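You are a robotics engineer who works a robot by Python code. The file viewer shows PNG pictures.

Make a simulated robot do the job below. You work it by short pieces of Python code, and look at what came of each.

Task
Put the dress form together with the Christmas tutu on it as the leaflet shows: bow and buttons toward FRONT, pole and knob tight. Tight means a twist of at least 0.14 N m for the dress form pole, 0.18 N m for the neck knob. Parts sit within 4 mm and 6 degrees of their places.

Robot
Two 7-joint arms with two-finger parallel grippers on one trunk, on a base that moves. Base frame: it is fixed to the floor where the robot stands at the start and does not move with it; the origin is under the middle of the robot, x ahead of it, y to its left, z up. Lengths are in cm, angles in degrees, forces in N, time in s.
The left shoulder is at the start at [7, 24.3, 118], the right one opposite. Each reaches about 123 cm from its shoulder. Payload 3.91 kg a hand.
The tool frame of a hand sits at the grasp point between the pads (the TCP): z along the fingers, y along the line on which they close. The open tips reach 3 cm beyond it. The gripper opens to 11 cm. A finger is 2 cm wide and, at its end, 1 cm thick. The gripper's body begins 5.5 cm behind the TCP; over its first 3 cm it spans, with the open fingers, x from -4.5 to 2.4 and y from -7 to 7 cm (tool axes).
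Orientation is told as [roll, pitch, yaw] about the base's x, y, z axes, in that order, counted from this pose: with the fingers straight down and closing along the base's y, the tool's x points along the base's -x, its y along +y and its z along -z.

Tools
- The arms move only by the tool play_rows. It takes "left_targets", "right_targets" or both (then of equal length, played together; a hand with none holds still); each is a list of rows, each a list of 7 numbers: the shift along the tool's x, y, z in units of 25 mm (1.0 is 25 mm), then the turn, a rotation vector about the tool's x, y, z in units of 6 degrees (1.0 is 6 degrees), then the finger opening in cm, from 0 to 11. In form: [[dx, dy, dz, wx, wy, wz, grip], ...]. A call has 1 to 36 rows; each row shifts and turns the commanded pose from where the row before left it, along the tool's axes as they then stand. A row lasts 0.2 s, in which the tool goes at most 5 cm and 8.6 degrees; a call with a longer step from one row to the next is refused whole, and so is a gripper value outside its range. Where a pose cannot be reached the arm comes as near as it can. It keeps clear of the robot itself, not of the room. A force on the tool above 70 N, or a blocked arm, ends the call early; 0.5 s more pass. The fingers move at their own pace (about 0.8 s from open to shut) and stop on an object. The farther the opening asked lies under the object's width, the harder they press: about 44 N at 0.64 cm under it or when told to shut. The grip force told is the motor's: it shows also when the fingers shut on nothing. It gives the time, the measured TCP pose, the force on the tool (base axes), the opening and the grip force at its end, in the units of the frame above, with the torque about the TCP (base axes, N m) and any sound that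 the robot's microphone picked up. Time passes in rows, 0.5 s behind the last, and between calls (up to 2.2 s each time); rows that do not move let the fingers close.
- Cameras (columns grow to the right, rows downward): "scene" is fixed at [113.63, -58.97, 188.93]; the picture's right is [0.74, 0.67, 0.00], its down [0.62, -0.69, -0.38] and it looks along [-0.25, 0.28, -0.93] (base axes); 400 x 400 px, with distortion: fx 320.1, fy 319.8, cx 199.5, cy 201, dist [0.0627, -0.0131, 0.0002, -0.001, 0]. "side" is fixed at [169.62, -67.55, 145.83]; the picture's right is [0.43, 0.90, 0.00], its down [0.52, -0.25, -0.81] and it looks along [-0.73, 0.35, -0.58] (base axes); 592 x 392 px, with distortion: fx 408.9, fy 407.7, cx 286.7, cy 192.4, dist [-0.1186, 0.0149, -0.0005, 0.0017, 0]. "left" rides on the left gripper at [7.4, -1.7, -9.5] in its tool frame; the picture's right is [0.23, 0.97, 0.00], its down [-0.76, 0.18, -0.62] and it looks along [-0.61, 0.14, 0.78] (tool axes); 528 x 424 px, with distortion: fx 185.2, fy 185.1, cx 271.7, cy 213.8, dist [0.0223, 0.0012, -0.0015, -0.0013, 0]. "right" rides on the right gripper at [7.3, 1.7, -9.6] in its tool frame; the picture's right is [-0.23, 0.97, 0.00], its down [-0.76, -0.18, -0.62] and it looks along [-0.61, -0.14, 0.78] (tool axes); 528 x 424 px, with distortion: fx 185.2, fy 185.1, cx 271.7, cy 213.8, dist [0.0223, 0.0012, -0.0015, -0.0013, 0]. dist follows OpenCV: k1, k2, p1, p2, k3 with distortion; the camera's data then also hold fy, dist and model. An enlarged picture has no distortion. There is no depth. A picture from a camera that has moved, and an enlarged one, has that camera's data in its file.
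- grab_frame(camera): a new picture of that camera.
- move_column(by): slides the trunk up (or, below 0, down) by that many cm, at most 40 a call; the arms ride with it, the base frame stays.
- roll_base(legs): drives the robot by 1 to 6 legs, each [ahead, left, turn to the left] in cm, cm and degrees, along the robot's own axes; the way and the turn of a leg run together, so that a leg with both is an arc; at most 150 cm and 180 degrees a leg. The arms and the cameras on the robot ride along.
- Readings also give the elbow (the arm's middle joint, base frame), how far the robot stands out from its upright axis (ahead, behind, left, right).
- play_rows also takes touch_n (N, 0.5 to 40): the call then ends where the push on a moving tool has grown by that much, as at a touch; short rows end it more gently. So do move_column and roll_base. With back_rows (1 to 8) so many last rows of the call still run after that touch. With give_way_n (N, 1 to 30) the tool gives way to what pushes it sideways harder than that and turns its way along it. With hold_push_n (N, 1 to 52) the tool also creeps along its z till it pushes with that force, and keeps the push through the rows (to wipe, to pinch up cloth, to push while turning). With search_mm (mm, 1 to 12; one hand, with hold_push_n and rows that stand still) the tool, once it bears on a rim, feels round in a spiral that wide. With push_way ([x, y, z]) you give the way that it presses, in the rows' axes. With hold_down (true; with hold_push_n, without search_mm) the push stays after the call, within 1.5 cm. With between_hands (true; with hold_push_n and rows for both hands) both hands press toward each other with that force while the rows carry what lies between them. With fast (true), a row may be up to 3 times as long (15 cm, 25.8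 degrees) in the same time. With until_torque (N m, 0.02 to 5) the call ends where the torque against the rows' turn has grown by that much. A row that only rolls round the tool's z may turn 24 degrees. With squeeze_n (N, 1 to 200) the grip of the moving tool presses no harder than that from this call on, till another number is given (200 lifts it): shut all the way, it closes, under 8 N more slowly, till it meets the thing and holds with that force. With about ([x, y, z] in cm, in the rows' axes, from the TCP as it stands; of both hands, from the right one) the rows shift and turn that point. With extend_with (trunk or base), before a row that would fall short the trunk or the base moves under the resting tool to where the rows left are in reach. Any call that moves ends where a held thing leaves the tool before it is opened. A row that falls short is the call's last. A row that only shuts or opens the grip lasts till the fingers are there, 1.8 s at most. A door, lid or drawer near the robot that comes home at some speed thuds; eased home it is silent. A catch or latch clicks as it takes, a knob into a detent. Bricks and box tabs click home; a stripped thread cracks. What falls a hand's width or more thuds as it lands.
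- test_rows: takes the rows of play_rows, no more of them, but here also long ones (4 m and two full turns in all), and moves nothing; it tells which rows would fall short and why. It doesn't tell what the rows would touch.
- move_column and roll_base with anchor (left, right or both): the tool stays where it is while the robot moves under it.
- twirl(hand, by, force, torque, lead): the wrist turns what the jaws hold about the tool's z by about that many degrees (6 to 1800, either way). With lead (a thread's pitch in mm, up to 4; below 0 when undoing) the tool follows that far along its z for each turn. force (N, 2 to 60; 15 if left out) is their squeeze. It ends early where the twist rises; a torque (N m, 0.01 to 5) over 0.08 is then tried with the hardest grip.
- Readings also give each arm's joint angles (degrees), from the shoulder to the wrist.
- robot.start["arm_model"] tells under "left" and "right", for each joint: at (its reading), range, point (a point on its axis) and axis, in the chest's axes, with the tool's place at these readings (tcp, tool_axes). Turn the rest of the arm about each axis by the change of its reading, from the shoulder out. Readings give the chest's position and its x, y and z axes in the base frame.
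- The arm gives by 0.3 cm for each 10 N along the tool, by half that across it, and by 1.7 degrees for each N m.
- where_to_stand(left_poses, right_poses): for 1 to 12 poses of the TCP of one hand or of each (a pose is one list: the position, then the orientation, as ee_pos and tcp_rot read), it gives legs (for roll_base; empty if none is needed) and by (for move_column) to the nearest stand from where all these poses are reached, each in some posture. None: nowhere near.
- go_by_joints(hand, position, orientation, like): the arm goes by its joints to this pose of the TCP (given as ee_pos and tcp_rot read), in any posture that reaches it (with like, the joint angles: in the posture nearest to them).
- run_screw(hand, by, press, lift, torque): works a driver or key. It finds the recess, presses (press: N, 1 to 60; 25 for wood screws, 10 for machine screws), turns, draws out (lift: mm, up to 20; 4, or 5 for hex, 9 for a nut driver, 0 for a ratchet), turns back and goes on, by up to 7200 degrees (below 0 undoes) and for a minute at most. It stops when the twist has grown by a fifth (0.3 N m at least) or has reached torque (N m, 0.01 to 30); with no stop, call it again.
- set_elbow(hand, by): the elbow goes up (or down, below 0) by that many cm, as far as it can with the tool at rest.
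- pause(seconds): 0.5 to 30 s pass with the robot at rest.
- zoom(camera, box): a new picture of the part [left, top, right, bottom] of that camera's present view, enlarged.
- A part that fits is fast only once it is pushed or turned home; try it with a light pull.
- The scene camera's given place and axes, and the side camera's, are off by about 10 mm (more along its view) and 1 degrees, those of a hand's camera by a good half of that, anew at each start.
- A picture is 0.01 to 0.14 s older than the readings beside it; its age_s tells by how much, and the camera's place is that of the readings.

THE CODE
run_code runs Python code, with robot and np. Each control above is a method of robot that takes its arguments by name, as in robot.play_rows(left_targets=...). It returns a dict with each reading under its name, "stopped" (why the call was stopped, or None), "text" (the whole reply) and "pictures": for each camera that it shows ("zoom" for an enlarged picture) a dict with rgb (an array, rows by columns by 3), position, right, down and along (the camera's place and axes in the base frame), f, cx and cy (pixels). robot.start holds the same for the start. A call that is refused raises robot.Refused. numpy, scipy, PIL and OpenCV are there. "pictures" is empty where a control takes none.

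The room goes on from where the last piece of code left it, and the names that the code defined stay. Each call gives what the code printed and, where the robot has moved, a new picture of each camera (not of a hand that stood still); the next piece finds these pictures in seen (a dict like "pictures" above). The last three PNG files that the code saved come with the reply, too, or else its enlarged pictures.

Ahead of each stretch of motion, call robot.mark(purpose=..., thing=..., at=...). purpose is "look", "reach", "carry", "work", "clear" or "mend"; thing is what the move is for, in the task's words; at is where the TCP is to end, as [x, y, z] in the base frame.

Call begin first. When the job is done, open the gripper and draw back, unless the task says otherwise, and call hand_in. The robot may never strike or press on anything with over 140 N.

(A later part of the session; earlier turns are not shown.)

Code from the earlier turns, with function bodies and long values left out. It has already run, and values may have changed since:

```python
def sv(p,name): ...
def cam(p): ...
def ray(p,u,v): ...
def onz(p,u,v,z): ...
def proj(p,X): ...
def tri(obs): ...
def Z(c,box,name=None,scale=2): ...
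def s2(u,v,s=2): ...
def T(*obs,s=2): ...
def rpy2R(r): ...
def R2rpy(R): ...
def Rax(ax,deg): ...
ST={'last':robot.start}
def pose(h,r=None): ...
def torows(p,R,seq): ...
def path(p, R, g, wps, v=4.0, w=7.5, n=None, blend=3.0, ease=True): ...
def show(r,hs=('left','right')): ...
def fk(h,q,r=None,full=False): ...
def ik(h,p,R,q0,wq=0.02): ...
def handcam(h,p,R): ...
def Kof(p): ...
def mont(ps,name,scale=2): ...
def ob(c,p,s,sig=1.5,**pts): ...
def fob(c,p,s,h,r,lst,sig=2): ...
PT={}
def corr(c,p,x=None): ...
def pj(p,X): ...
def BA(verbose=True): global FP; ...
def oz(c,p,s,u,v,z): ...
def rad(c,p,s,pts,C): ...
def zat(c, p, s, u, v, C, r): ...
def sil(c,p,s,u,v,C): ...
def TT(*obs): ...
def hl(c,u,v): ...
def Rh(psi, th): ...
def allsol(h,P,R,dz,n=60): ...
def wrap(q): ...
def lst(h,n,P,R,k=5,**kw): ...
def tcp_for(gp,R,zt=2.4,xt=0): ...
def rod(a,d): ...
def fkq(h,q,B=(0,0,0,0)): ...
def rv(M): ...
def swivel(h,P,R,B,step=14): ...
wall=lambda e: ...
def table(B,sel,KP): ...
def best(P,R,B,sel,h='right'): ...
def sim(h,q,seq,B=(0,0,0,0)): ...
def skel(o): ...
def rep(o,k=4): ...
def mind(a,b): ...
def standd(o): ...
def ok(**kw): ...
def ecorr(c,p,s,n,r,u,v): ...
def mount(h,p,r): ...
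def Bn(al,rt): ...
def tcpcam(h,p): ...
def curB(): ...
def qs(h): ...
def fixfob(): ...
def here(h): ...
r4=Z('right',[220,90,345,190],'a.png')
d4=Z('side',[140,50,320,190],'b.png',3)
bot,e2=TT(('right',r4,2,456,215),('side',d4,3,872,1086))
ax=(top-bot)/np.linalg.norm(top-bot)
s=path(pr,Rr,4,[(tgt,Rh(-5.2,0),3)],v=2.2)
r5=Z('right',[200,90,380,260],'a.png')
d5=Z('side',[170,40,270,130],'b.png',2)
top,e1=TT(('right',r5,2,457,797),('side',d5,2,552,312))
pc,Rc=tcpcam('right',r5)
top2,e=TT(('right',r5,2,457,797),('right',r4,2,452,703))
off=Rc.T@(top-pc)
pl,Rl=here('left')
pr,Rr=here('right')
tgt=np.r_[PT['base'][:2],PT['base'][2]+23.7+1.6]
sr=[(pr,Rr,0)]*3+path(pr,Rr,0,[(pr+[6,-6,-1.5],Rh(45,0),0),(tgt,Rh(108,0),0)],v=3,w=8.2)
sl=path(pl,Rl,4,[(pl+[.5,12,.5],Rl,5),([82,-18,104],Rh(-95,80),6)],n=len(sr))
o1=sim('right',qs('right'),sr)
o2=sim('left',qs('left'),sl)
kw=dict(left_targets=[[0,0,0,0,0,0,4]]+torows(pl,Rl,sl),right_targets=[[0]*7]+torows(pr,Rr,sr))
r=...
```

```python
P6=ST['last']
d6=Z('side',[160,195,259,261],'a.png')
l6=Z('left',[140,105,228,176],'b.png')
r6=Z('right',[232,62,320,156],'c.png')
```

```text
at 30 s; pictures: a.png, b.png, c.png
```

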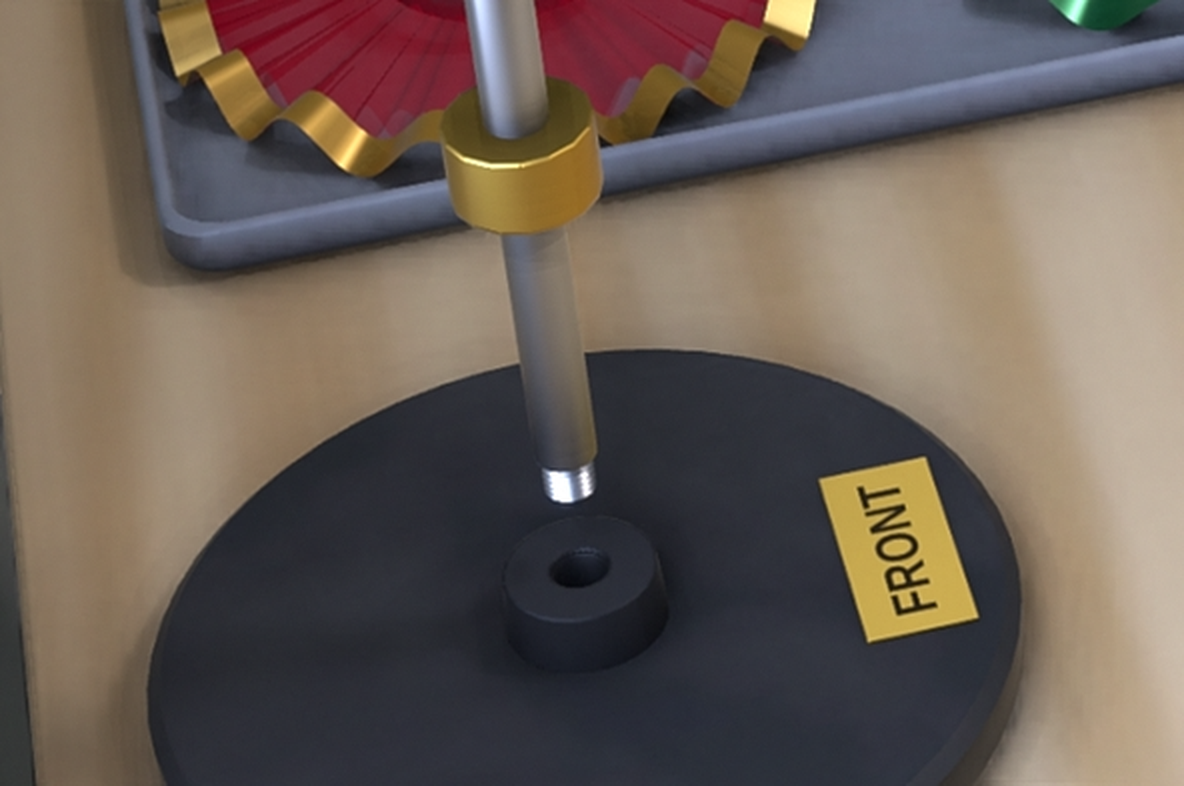

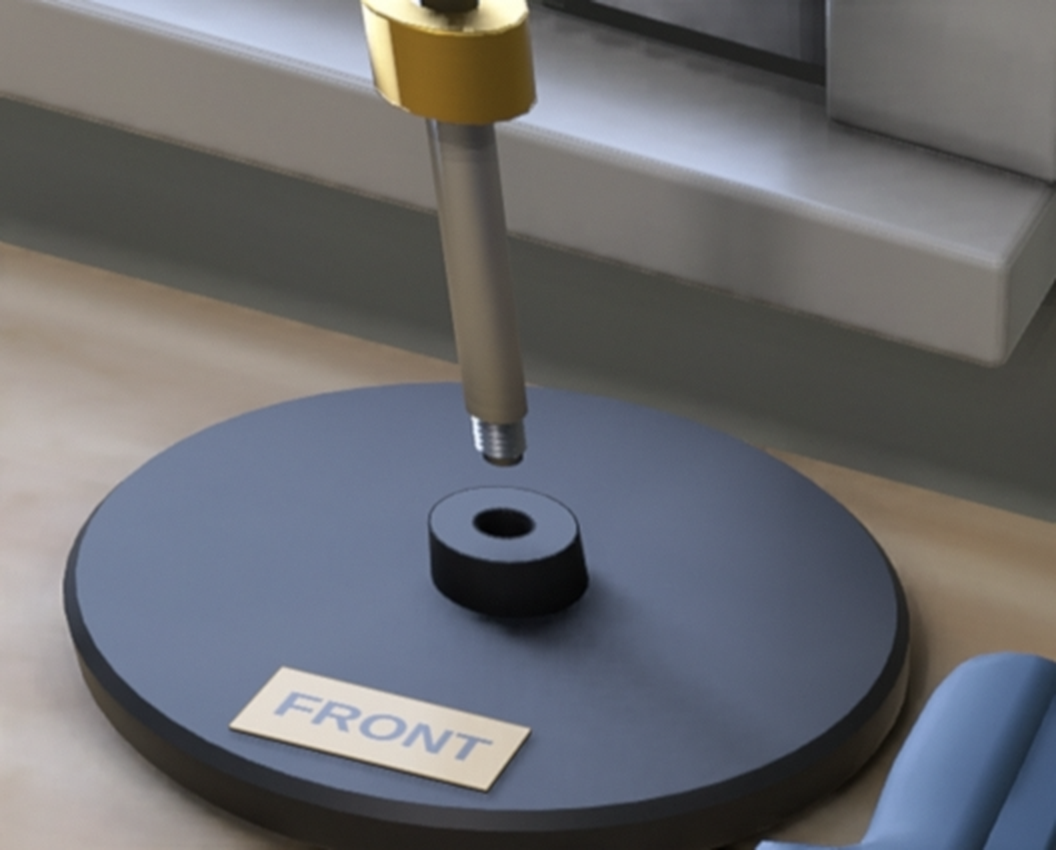

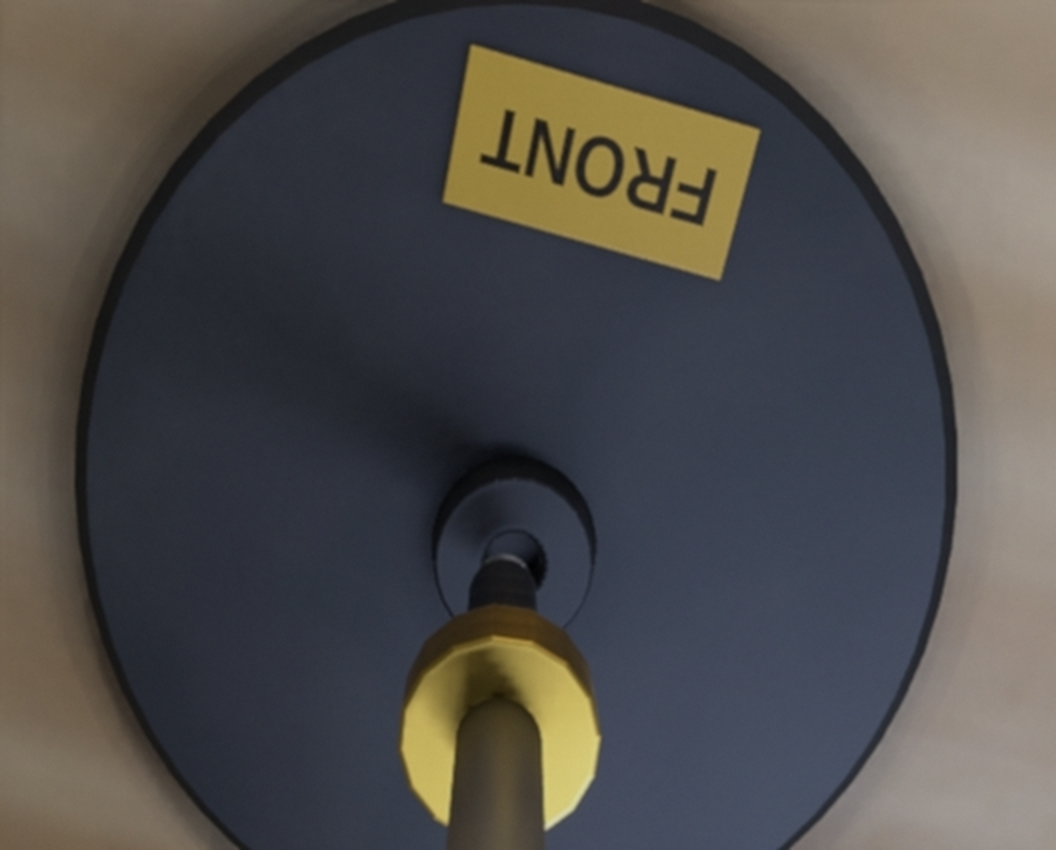

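```python
ob('right',r6,2,2,base=(515,565),To=(471,44),Fo=(761,130),Fi=(720,280),Ti=(443,202))
ob('left',l6,2,2,base=(503,523),Fi=(283,668),Ti=(531,728),To=(488,791),Fo=(230,726))
BA()
hole,e=TT(('side',d6,2,580,568),('left',l6,2,503,523));tip,e2=TT(('side',d6,2,569,493),('left',l6,2,504,458));print(hole,e,tip,e2,tip-hole)
col,e=TT(('side',d6,2,520,122),('right',r6,2,501,745));print(col,e,col-PT['base'])
pc,Rc=tcpcam('right',r6);print(pc,here('right')[0],Rc.T@(tip-hole+PT['base']-pc),Rc.T@(col-pc),Rc[:,2])
```

```text
scene [ 0.04 -0.4   1.18 -1.19 -0.55 -0.23] [0.31 0.29 0.13 0.15 0.16 0.05]
side [ 0.03 -0.09  0.05  0.21 -0.51  0.21] [0.17 0.27 0.12 0.15 0.08 0.06]
left [ 0.08  0.78 -0.54  0.13  0.05 -0.51] [0.03 0.04 0.07 0.1  0.1  0.08]
right [ 0.08 -0.24 -0.29  0.35 -0.42 -0.65] [0.03 0.04 0.07 0.07 0.08 0.07]
FP [0.97 2.97 0.09] rms 0.53
bust [ 58.8  -14.54  87.92] [0.11 0.08 0.15]
washer [ 57.78 -38.08  81.12] [0.06 0.04 0.1 ]
belt [ 59.2  -27.17  81.58] [0.05 0.05 0.1 ]
ptop [ 47.6  -36.16  82.  ] [0.07 0.05 0.12]
pbot [51.   -9.84 82.06] [0.09 0.11 0.19]
A1 [ 46.98 -31.7   82.18] [0.06 0.05 0.17]
A2 [ 49.14 -31.98  82.11] [0.06 0.04 0.11]
B1 [ 49.24 -13.87  82.05] [0.1  0.11 0.21]
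B2 [ 51.41 -14.18  82.08] [0.09 0.1  0.19]
hips [ 48.6  -47.68  88.37] [0.06 0.05 0.1 ]
knob [ 56.71 -46.9   83.41] [0.07 0.05 0.14]
base [ 99.26 -54.55  82.98] [0.04 0.04 0.07]
Ti [ 97.46 -49.16  81.77] [0.04 0.04 0.07]
To [ 97.78 -46.99  81.77] [0.04 0.04 0.07]
Fo [102.72 -47.66  81.75] [0.04 0.04 0.07]
Fi [102.43 -49.83  81.75] [0.04 0.04 0.07]
green [ 77.48 -10.4   85.34] [0.08 0.07 0.11]
white [ 76.31 -31.77  83.61] [0.15 0.08 0.15]
red [ 75.39 -49.64  82.01] [0.13 0.06 0.14]
[(('left', 'belt'), [0.1, 2.2]), (('right', 'finger', -1, -1), [0.7, 3.7])]
[ 99.28 -54.55  82.97] [0.0, 0.0] [ 99.02 -54.45  84.64] [0.04, 0.04] [-0.26  0.1   1.67]
[ 99.17 -54.37  93.74] [0.06, 0.06] [-0.09411509  0.1842828  10.7626877 ]
[ 99.26991513 -54.52948079 108.09800009] [ 99.22495757 -54.5747404  108.17400005] [ 0.1063871  -0.0572856  23.45200338] [ 0.15356623  0.05977075 14.3582878 ] [-7.60726229e-03 -3.51292949e-04 -9.99971003e-01]
at 30 s; pictures: none, as the robot has not moved
```

```python
pr,Rr=here('right');tipT=Rc.T@(tip-hole+PT['base']-pc)
Rv=Rh(108,0);d=PT['base']-(pc+Rv@tipT);print(d)
t1=pr+[d[0],d[1],-.7]
seq=[(t1,Rv,0)]+[(t1+[0,0,-.4*k],Rv,0) for k in range(1,7)]
robot.mark(purpose='carry',thing='dress form pole',at=(t1+[0,0,-1.6]).round(1).tolist())
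r=robot.play_rows(right_targets=torows(pr,Rr,seq),touch_n=4);show(r,['right'])
d7=Z('side',[160,195,259,261],'a.png')
l7=Z('left',[140,105,228,176],'b.png')
```

```text
[ 0.08155722 -0.10827993 -1.66868441]
t 31.6 stopped stopped in row 5 (right hand): the force on the tool changed by as much as was asked; the commanded pose now lies on the row's line, as far along as the tool got
right [99.01, -54.52, 106.37] [0.1, 0.3, -71.8] F [0.6, -0.3, 0.6] T [0.0, -0.08, 0.0] open 1.15 gf 44.1 
   q [111.6, -2.3, 126.8, 54.3, 51.4, 76.5, -148.3] elbow [58.14, -24.99, 135.96]
   right joints allow a turn about the tool's z of: [320.0, -30.0] | stops so far: 1 | stopped in row 5 (right hand): the force on the tool changed by as much as was asked; the commanded pose now lies on the row's line, as far along as the tool got | chest [1.35, -0.21, 117.88]
at 32 s; pictures: scene, right, side, a.png, b.png
```

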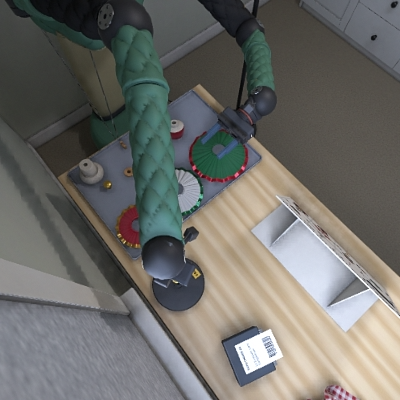

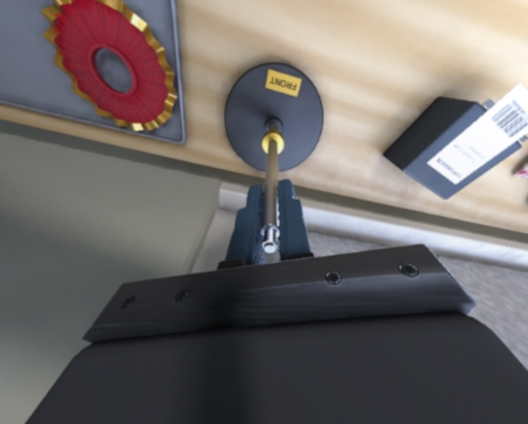

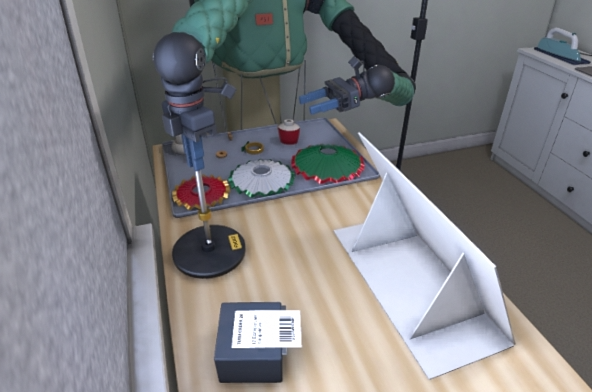

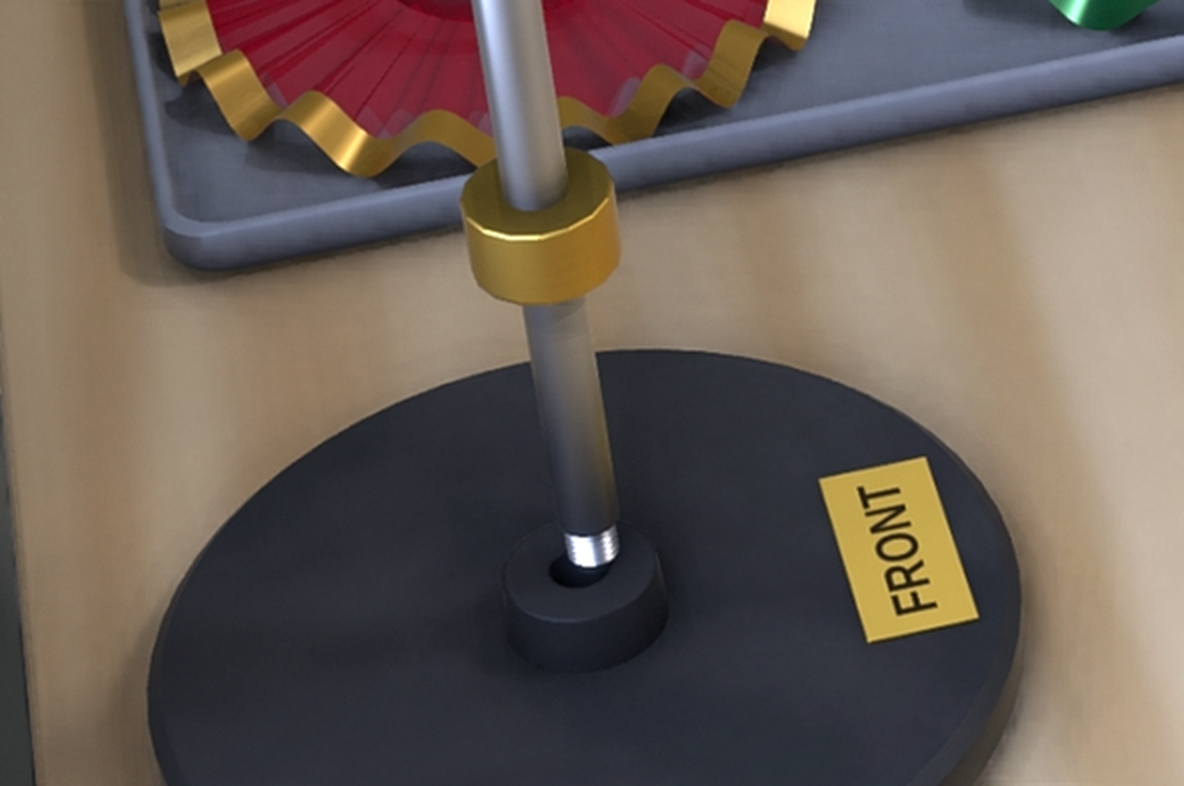

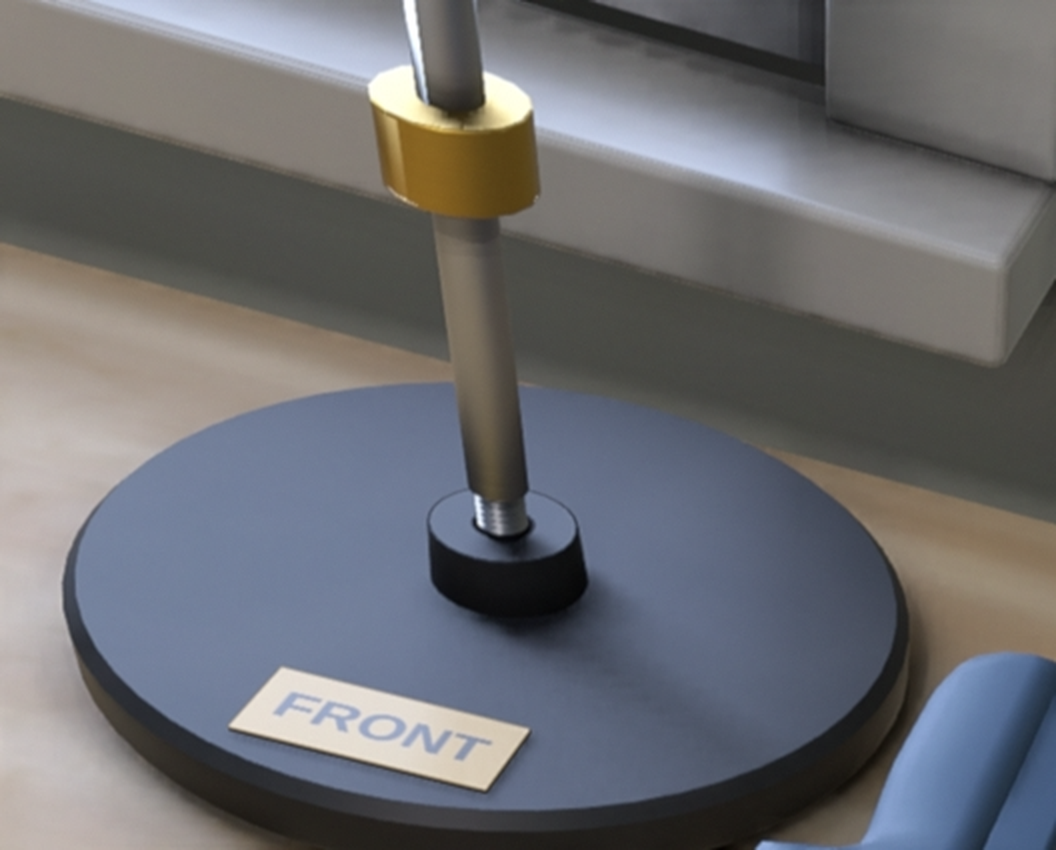

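```python
tip,e2=TT(('side',d7,2,593,559),('left',l7,2,506,531));col,e=TT(('side',d7,2,538,194),('left',l7,2,450,97));print(tip-hole,e2,col-hole,e)
pr,Rr=here('right');d=hole-tip;d[2]=0
robot.mark(purpose='work',thing='dress form pole',at=(pr+d).round(1).tolist())
r=robot.play_rows(right_targets=torows(pr,Rr,[(pr+d/2,Rr,0),(pr+d,Rr,0)])+[[0]*7]*3,hold_push_n=3);show(r,['right'])
d7=Z('side',[160,195,259,261],'a.png')
l7=Z('left',[140,105,228,176],'b.png')
```

```text
[-0.15  0.3   0.01] [0.01, 0.01] [-0.15  0.34  9.05] [0.04, 0.04]
t 32.7 stopped None
right [99.27, -54.76, 106.3] [0.0, 1.0, -71.8] F [-0.3, 1.0, 3.4] T [0.36, 0.12, 0.01] open 1.15 gf 43.9 
   q [111.3, -1.6, 126.8, 53.1, 51.4, 77.4, -148.0] elbow [58.33, -25.72, 135.55]
   right joints allow a turn about the tool's z of: [320.0, -30.0] | stops so far: 1 | chest [1.33, -0.04, 117.79]
at 33 s; pictures: scene, side, a.png, b.png
```

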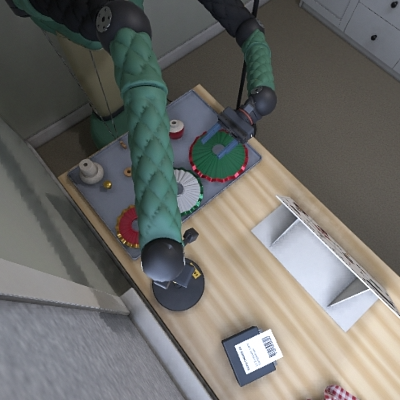

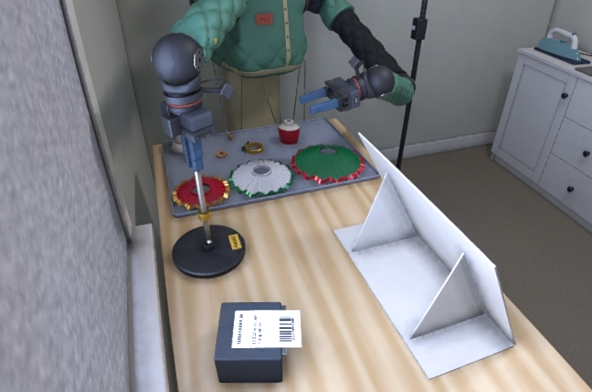

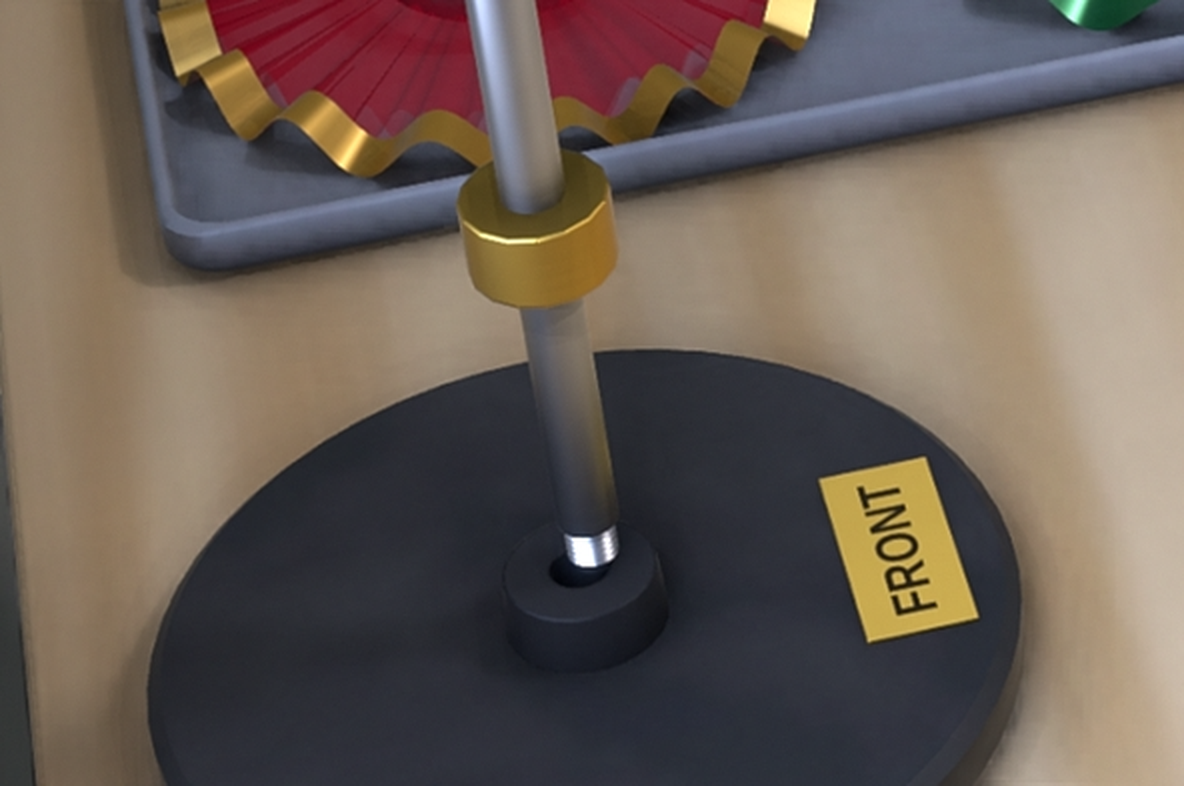

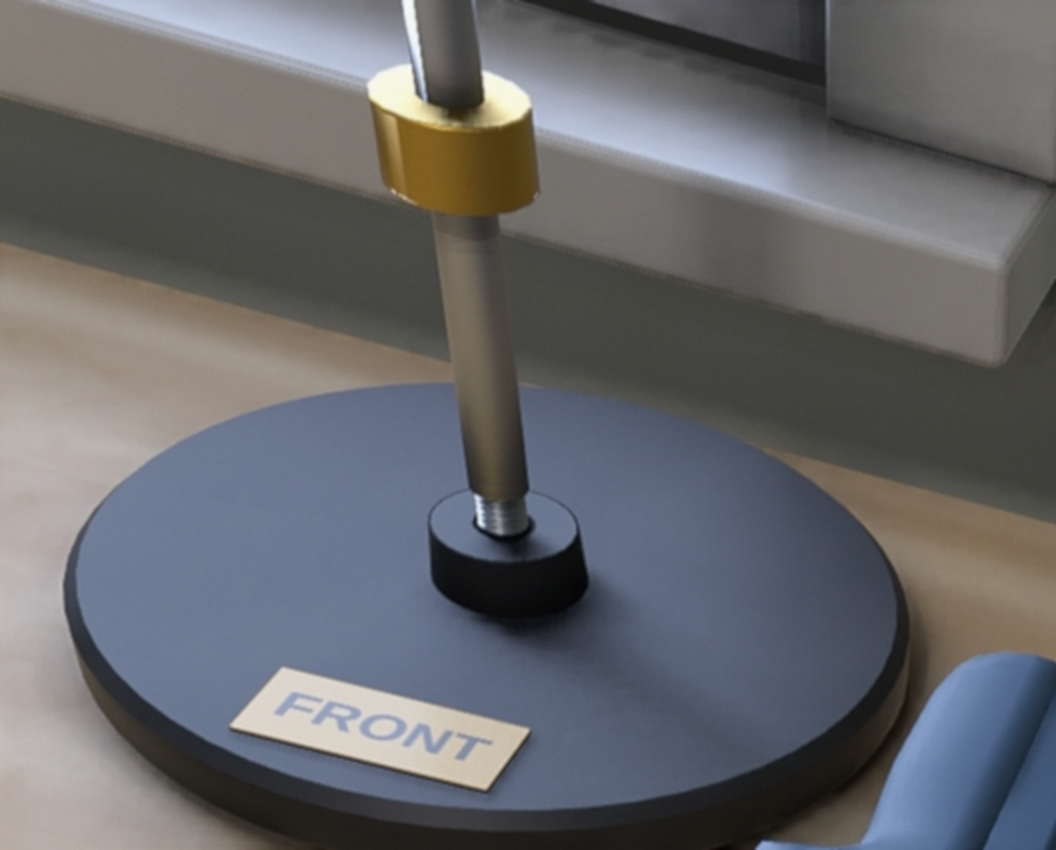

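```python
robot.mark(purpose='mend',thing='dress form pole',at=[99.3,-54.7,106.6])
r=robot.play_rows(right_targets=[[0,0,-.12,0,0,0,0]]);show(r,['right'])
d7=Z('side',[160,195,259,261],'a.png')
l7=Z('left',[140,105,228,176],'b.png')
```

```text
t 33.4 stopped None
right [99.23, -54.97, 106.52] [0.2, 0.3, -72.0] F [-0.5, -0.1, -0.2] T [0.0, 0.0, 0.01] open 1.15 gf 43.8 
   q [111.6, -1.9, 126.6, 53.8, 51.4, 76.7, -148.2] elbow [58.4, -25.54, 135.8]
   right joints allow a turn about the tool's z of: [320.0, -30.0] | stops so far: 1 | chest [1.48, -0.17, 117.74]
at 33 s; pictures: scene, side, a.png, b.png
```

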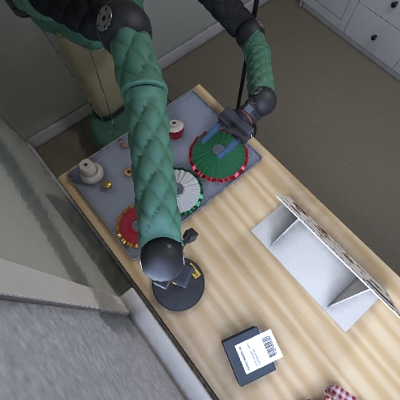

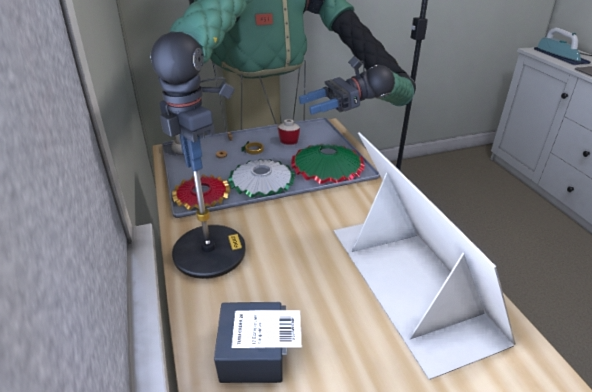

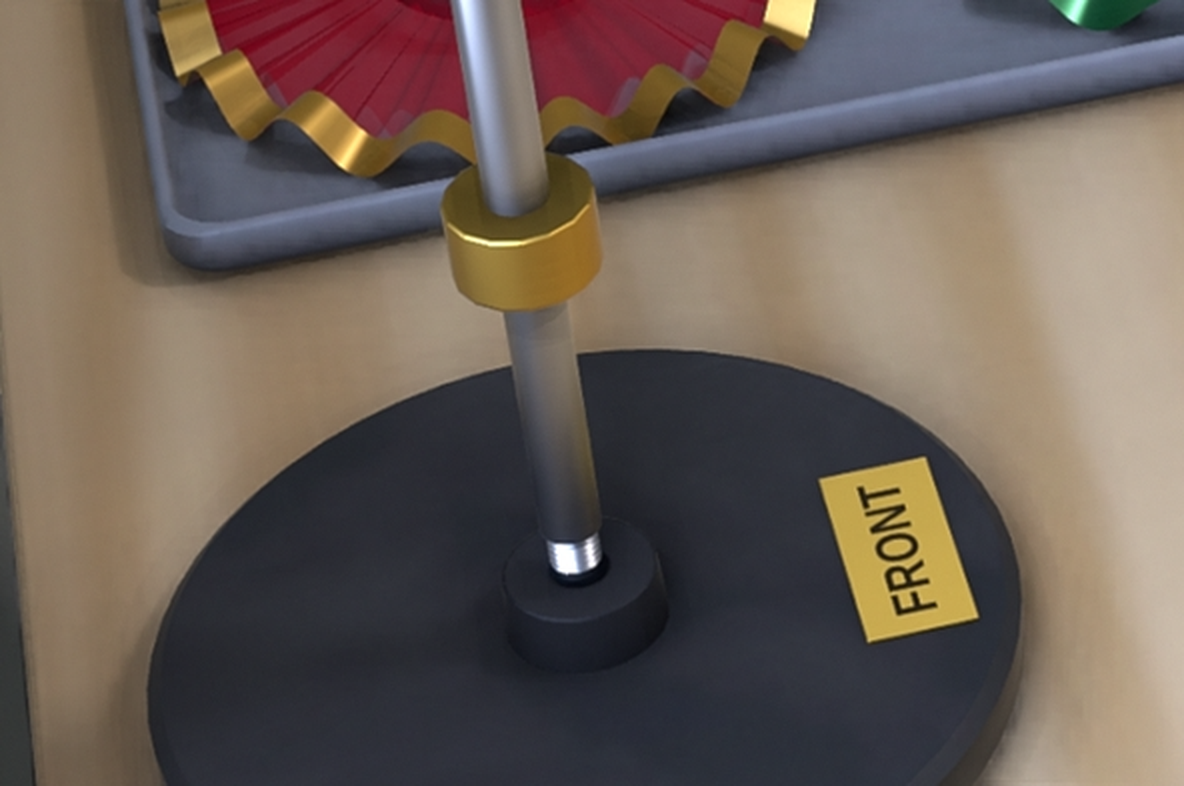

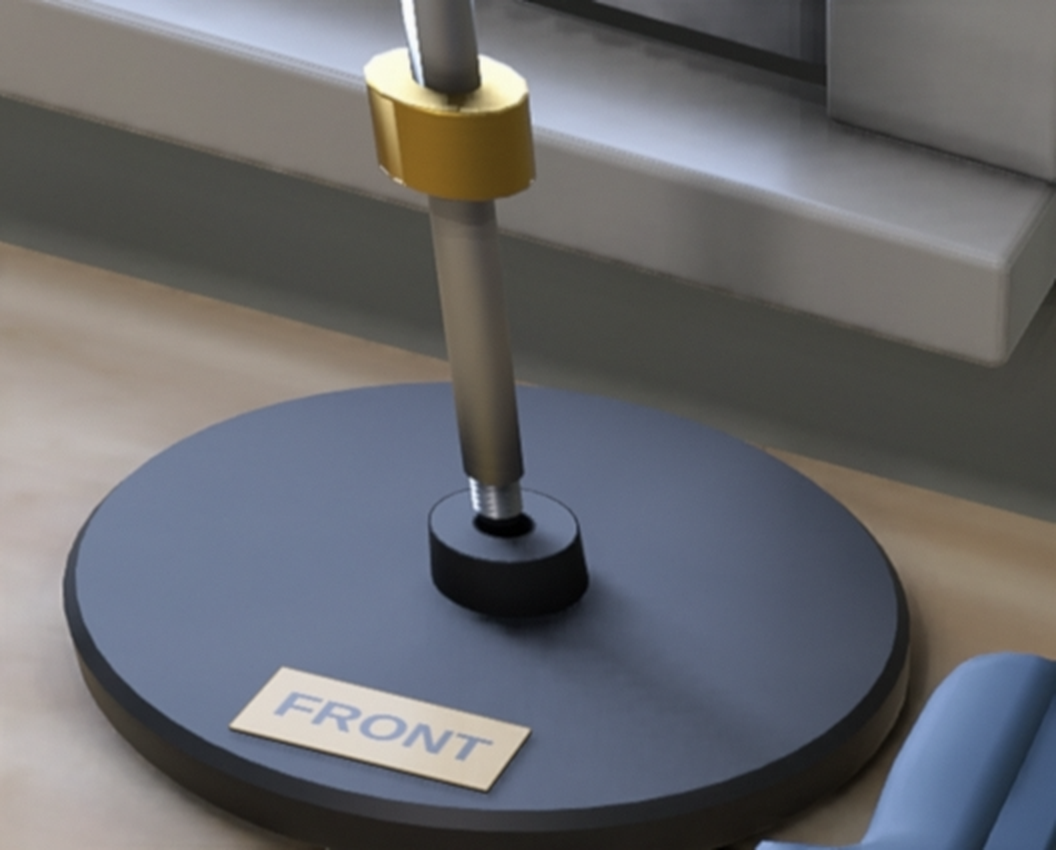

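```python
tip,e2=TT(('side',d7,2,576,567),('left',l7,2,500,514));print(tip-hole)
pr,Rr=here('right');d=(hole-tip)*.7;d[2]=-.15
robot.mark(purpose='work',thing='dress form pole',at=[99.3,-54.6,105.8])
r=robot.play_rows(right_targets=torows(pr,Rr,[(pr+d,Rr,0)])+[[0]*7]*5,hold_push_n=5);show(r,['right'])
d7=Z('side',[160,195,259,261],'a.png')
l7=Z('left',[140,105,228,176],'b.png')
```

```text
[ 0.08 -0.1   0.15]
t 34.7 stopped None
right [99.36, -54.83, 105.85] [0.0, 0.3, -72.1] F [0.7, -1.0, 6.1] T [-0.03, 0.18, 0.0] open 1.15 gf 44.0 
   q [111.0, -1.9, 126.7, 53.6, 51.5, 76.5, -148.1] elbow [58.62, -25.3, 135.31]
   right joints allow a turn about the tool's z of: [320.0, -30.0] | stops so far: 1 | chest [1.49, -0.1, 117.95]
at 35 s; pictures: scene, right, side, a.png, b.png
```

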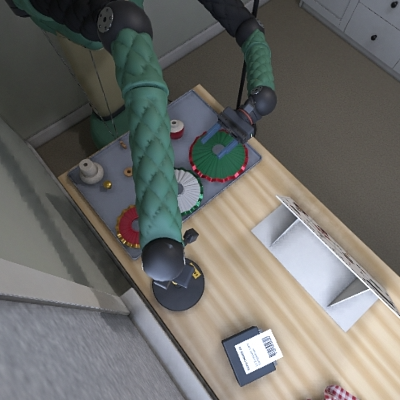

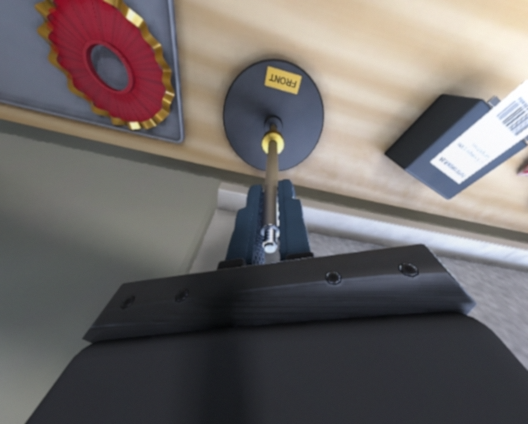

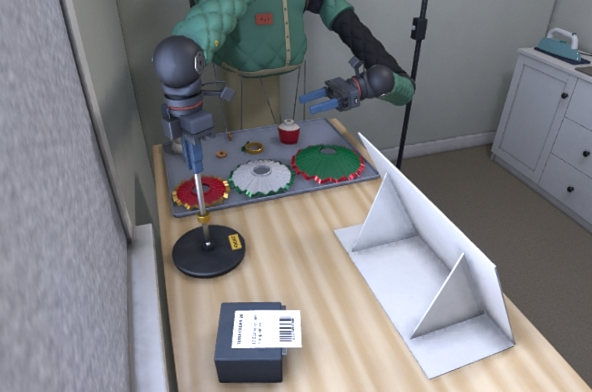

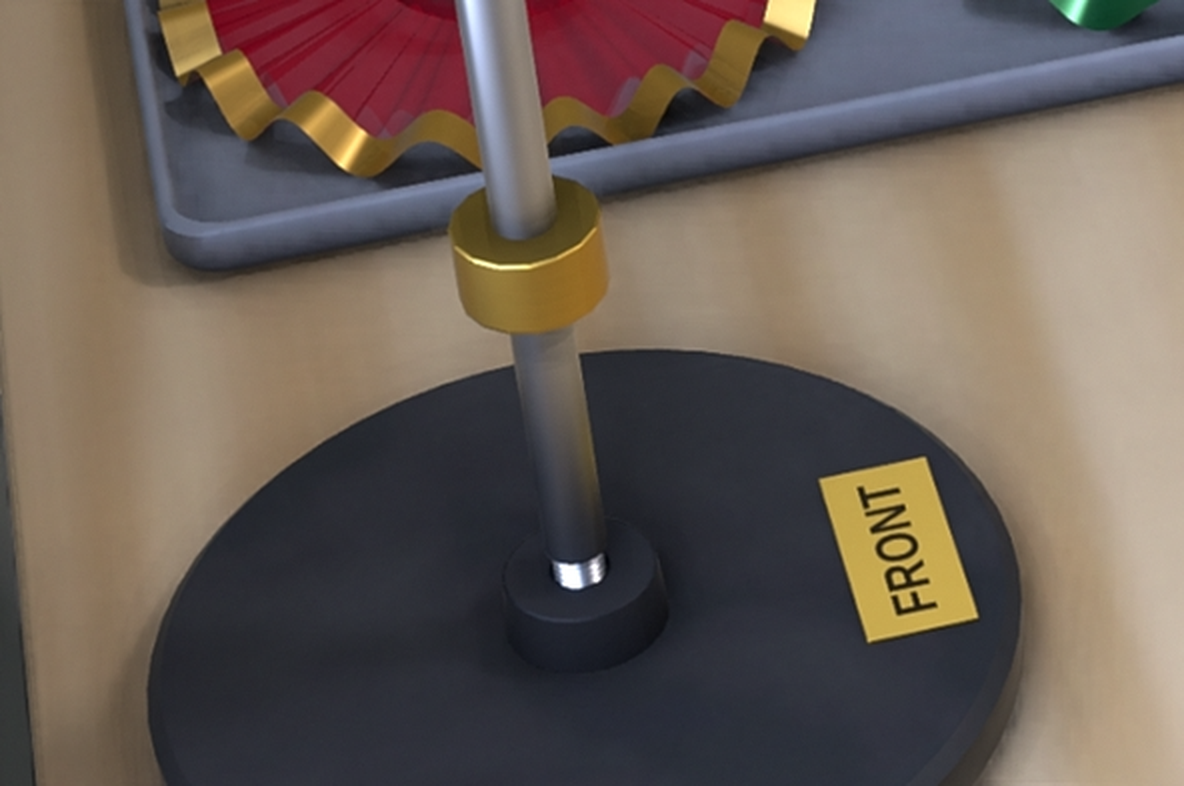

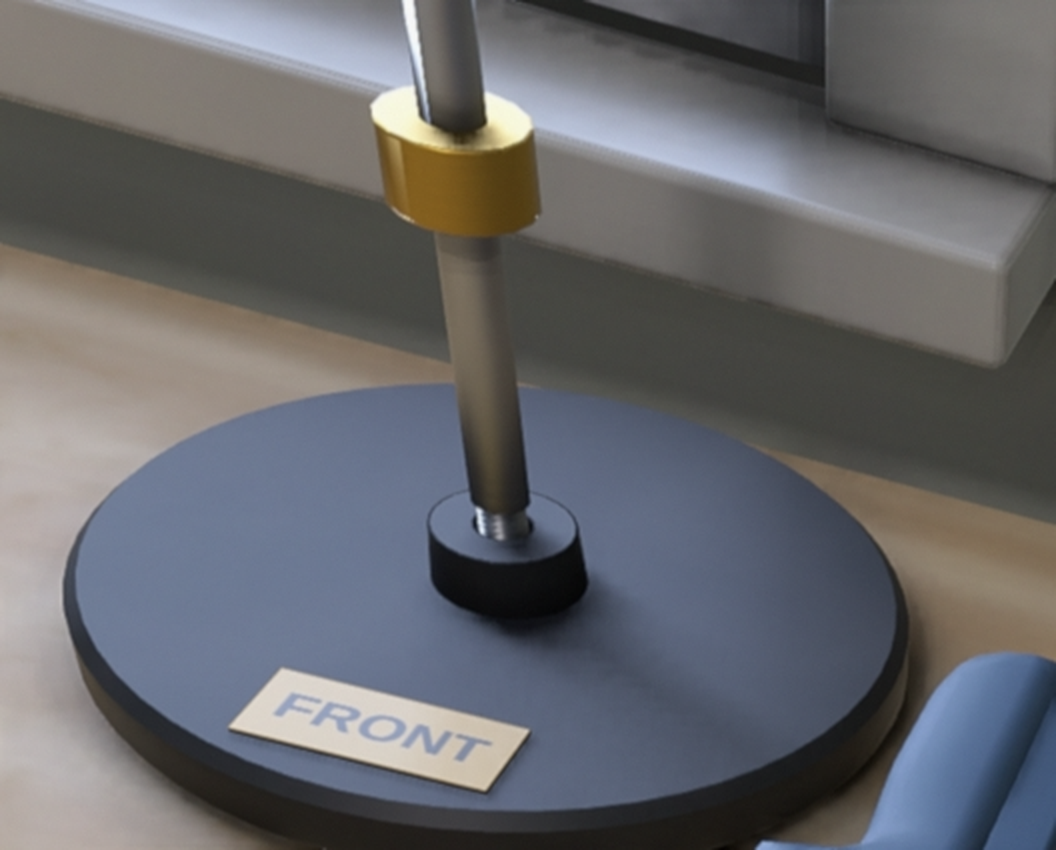

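```python
robot.mark(purpose='work',thing='dress form pole',at=[99.3,-54.6,105.6])
rows=[[0,0,0,0,0,w,0] for w in [1.5,3]+[3.7]*11+[3,1.5]]
r=robot.play_rows(right_targets=rows,hold_push_n=5,until_torque=.15);show(r,['right'])
d7=Z('side',[160,195,259,261],'a.png')
l7=Z('left',[140,105,228,176],'b.png')
```

```text
t 39.0 stopped None
right [99.58, -54.64, 105.75] [0.1, 0.1, -9.7] F [7.8, 0.4, 2.8] T [-0.2, 0.27, 0.0] open 1.15 gf 44.0 
   q [99.4, -7.0, 99.2, 53.8, 78.3, 88.7, 143.9] elbow [60.62, -21.34, 126.18]
   right joints allow a turn about the tool's z of: [20.0, -320.0] | stops so far: 1 | chest [1.49, -0.17, 117.92]
at 39 s; pictures: scene, right, side, a.png, b.png
```

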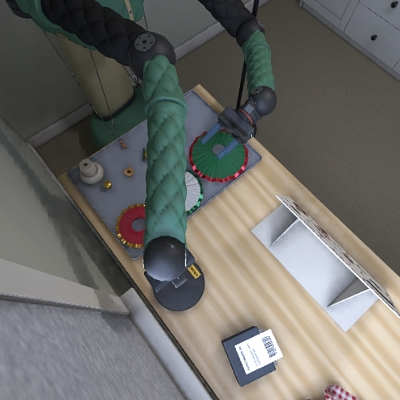

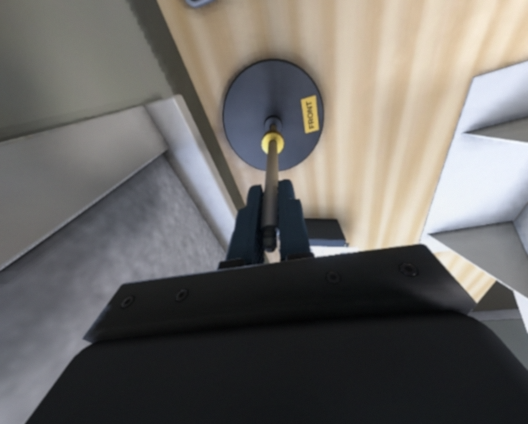

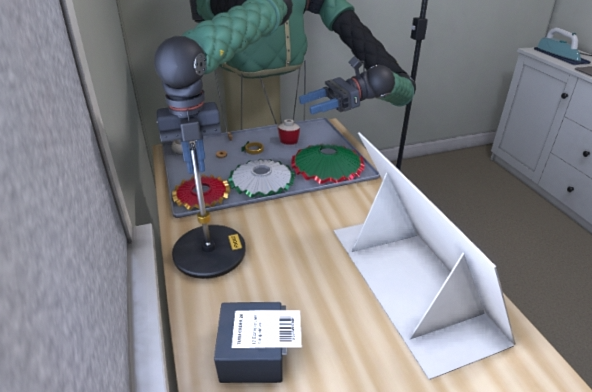

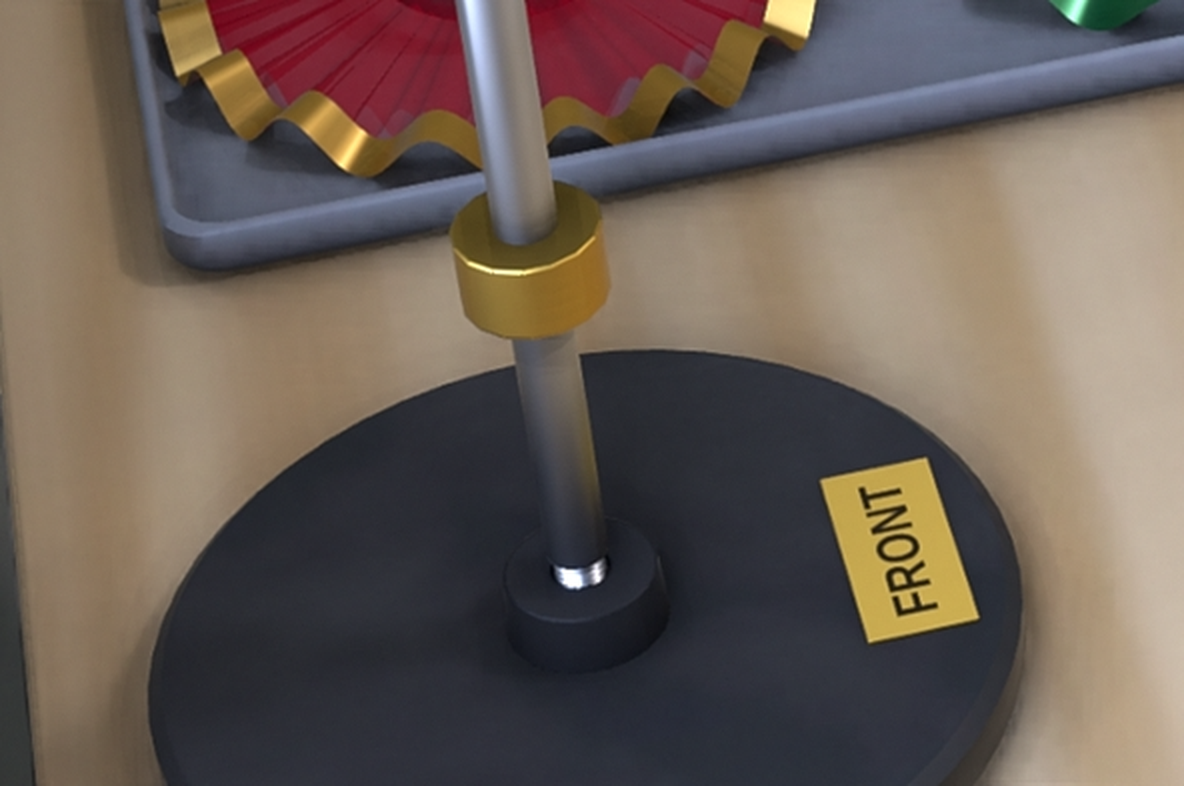

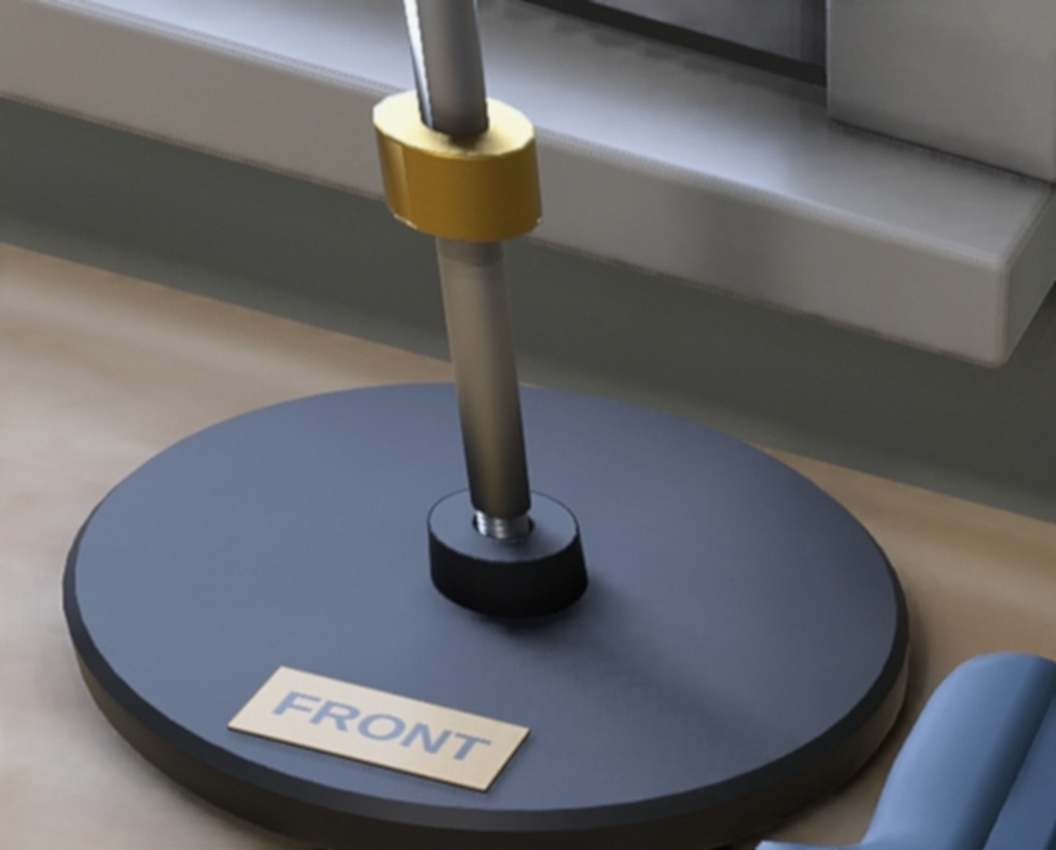

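```python
r8=Z('right',[225,170,325,265],'a.png')
d8=Z('side',[150,115,249,181],'b.png')
l8=Z('left',[115,0,215,80],'c.png')
pc,Rc=tcpcam('right',r8);print(pc,Rc[:,2],pose('right')[0])
q=corr('right',cam(r8));print([((pj(q,pc+Rc@[0,0,z])+.5)*2-.5).round() for z in(-2.8,-1.5,3)])
```

```text
[ 99.38802563 -54.72182779 105.70272683] [-7.25840531e-04  7.83709085e-04 -9.99999429e-01] [ 99.58 -54.64 105.75]
[array([492., 702.]), array([495., 555.]), array([502., 204.])]
at 39 s; pictures: a.png, b.png, c.png
```

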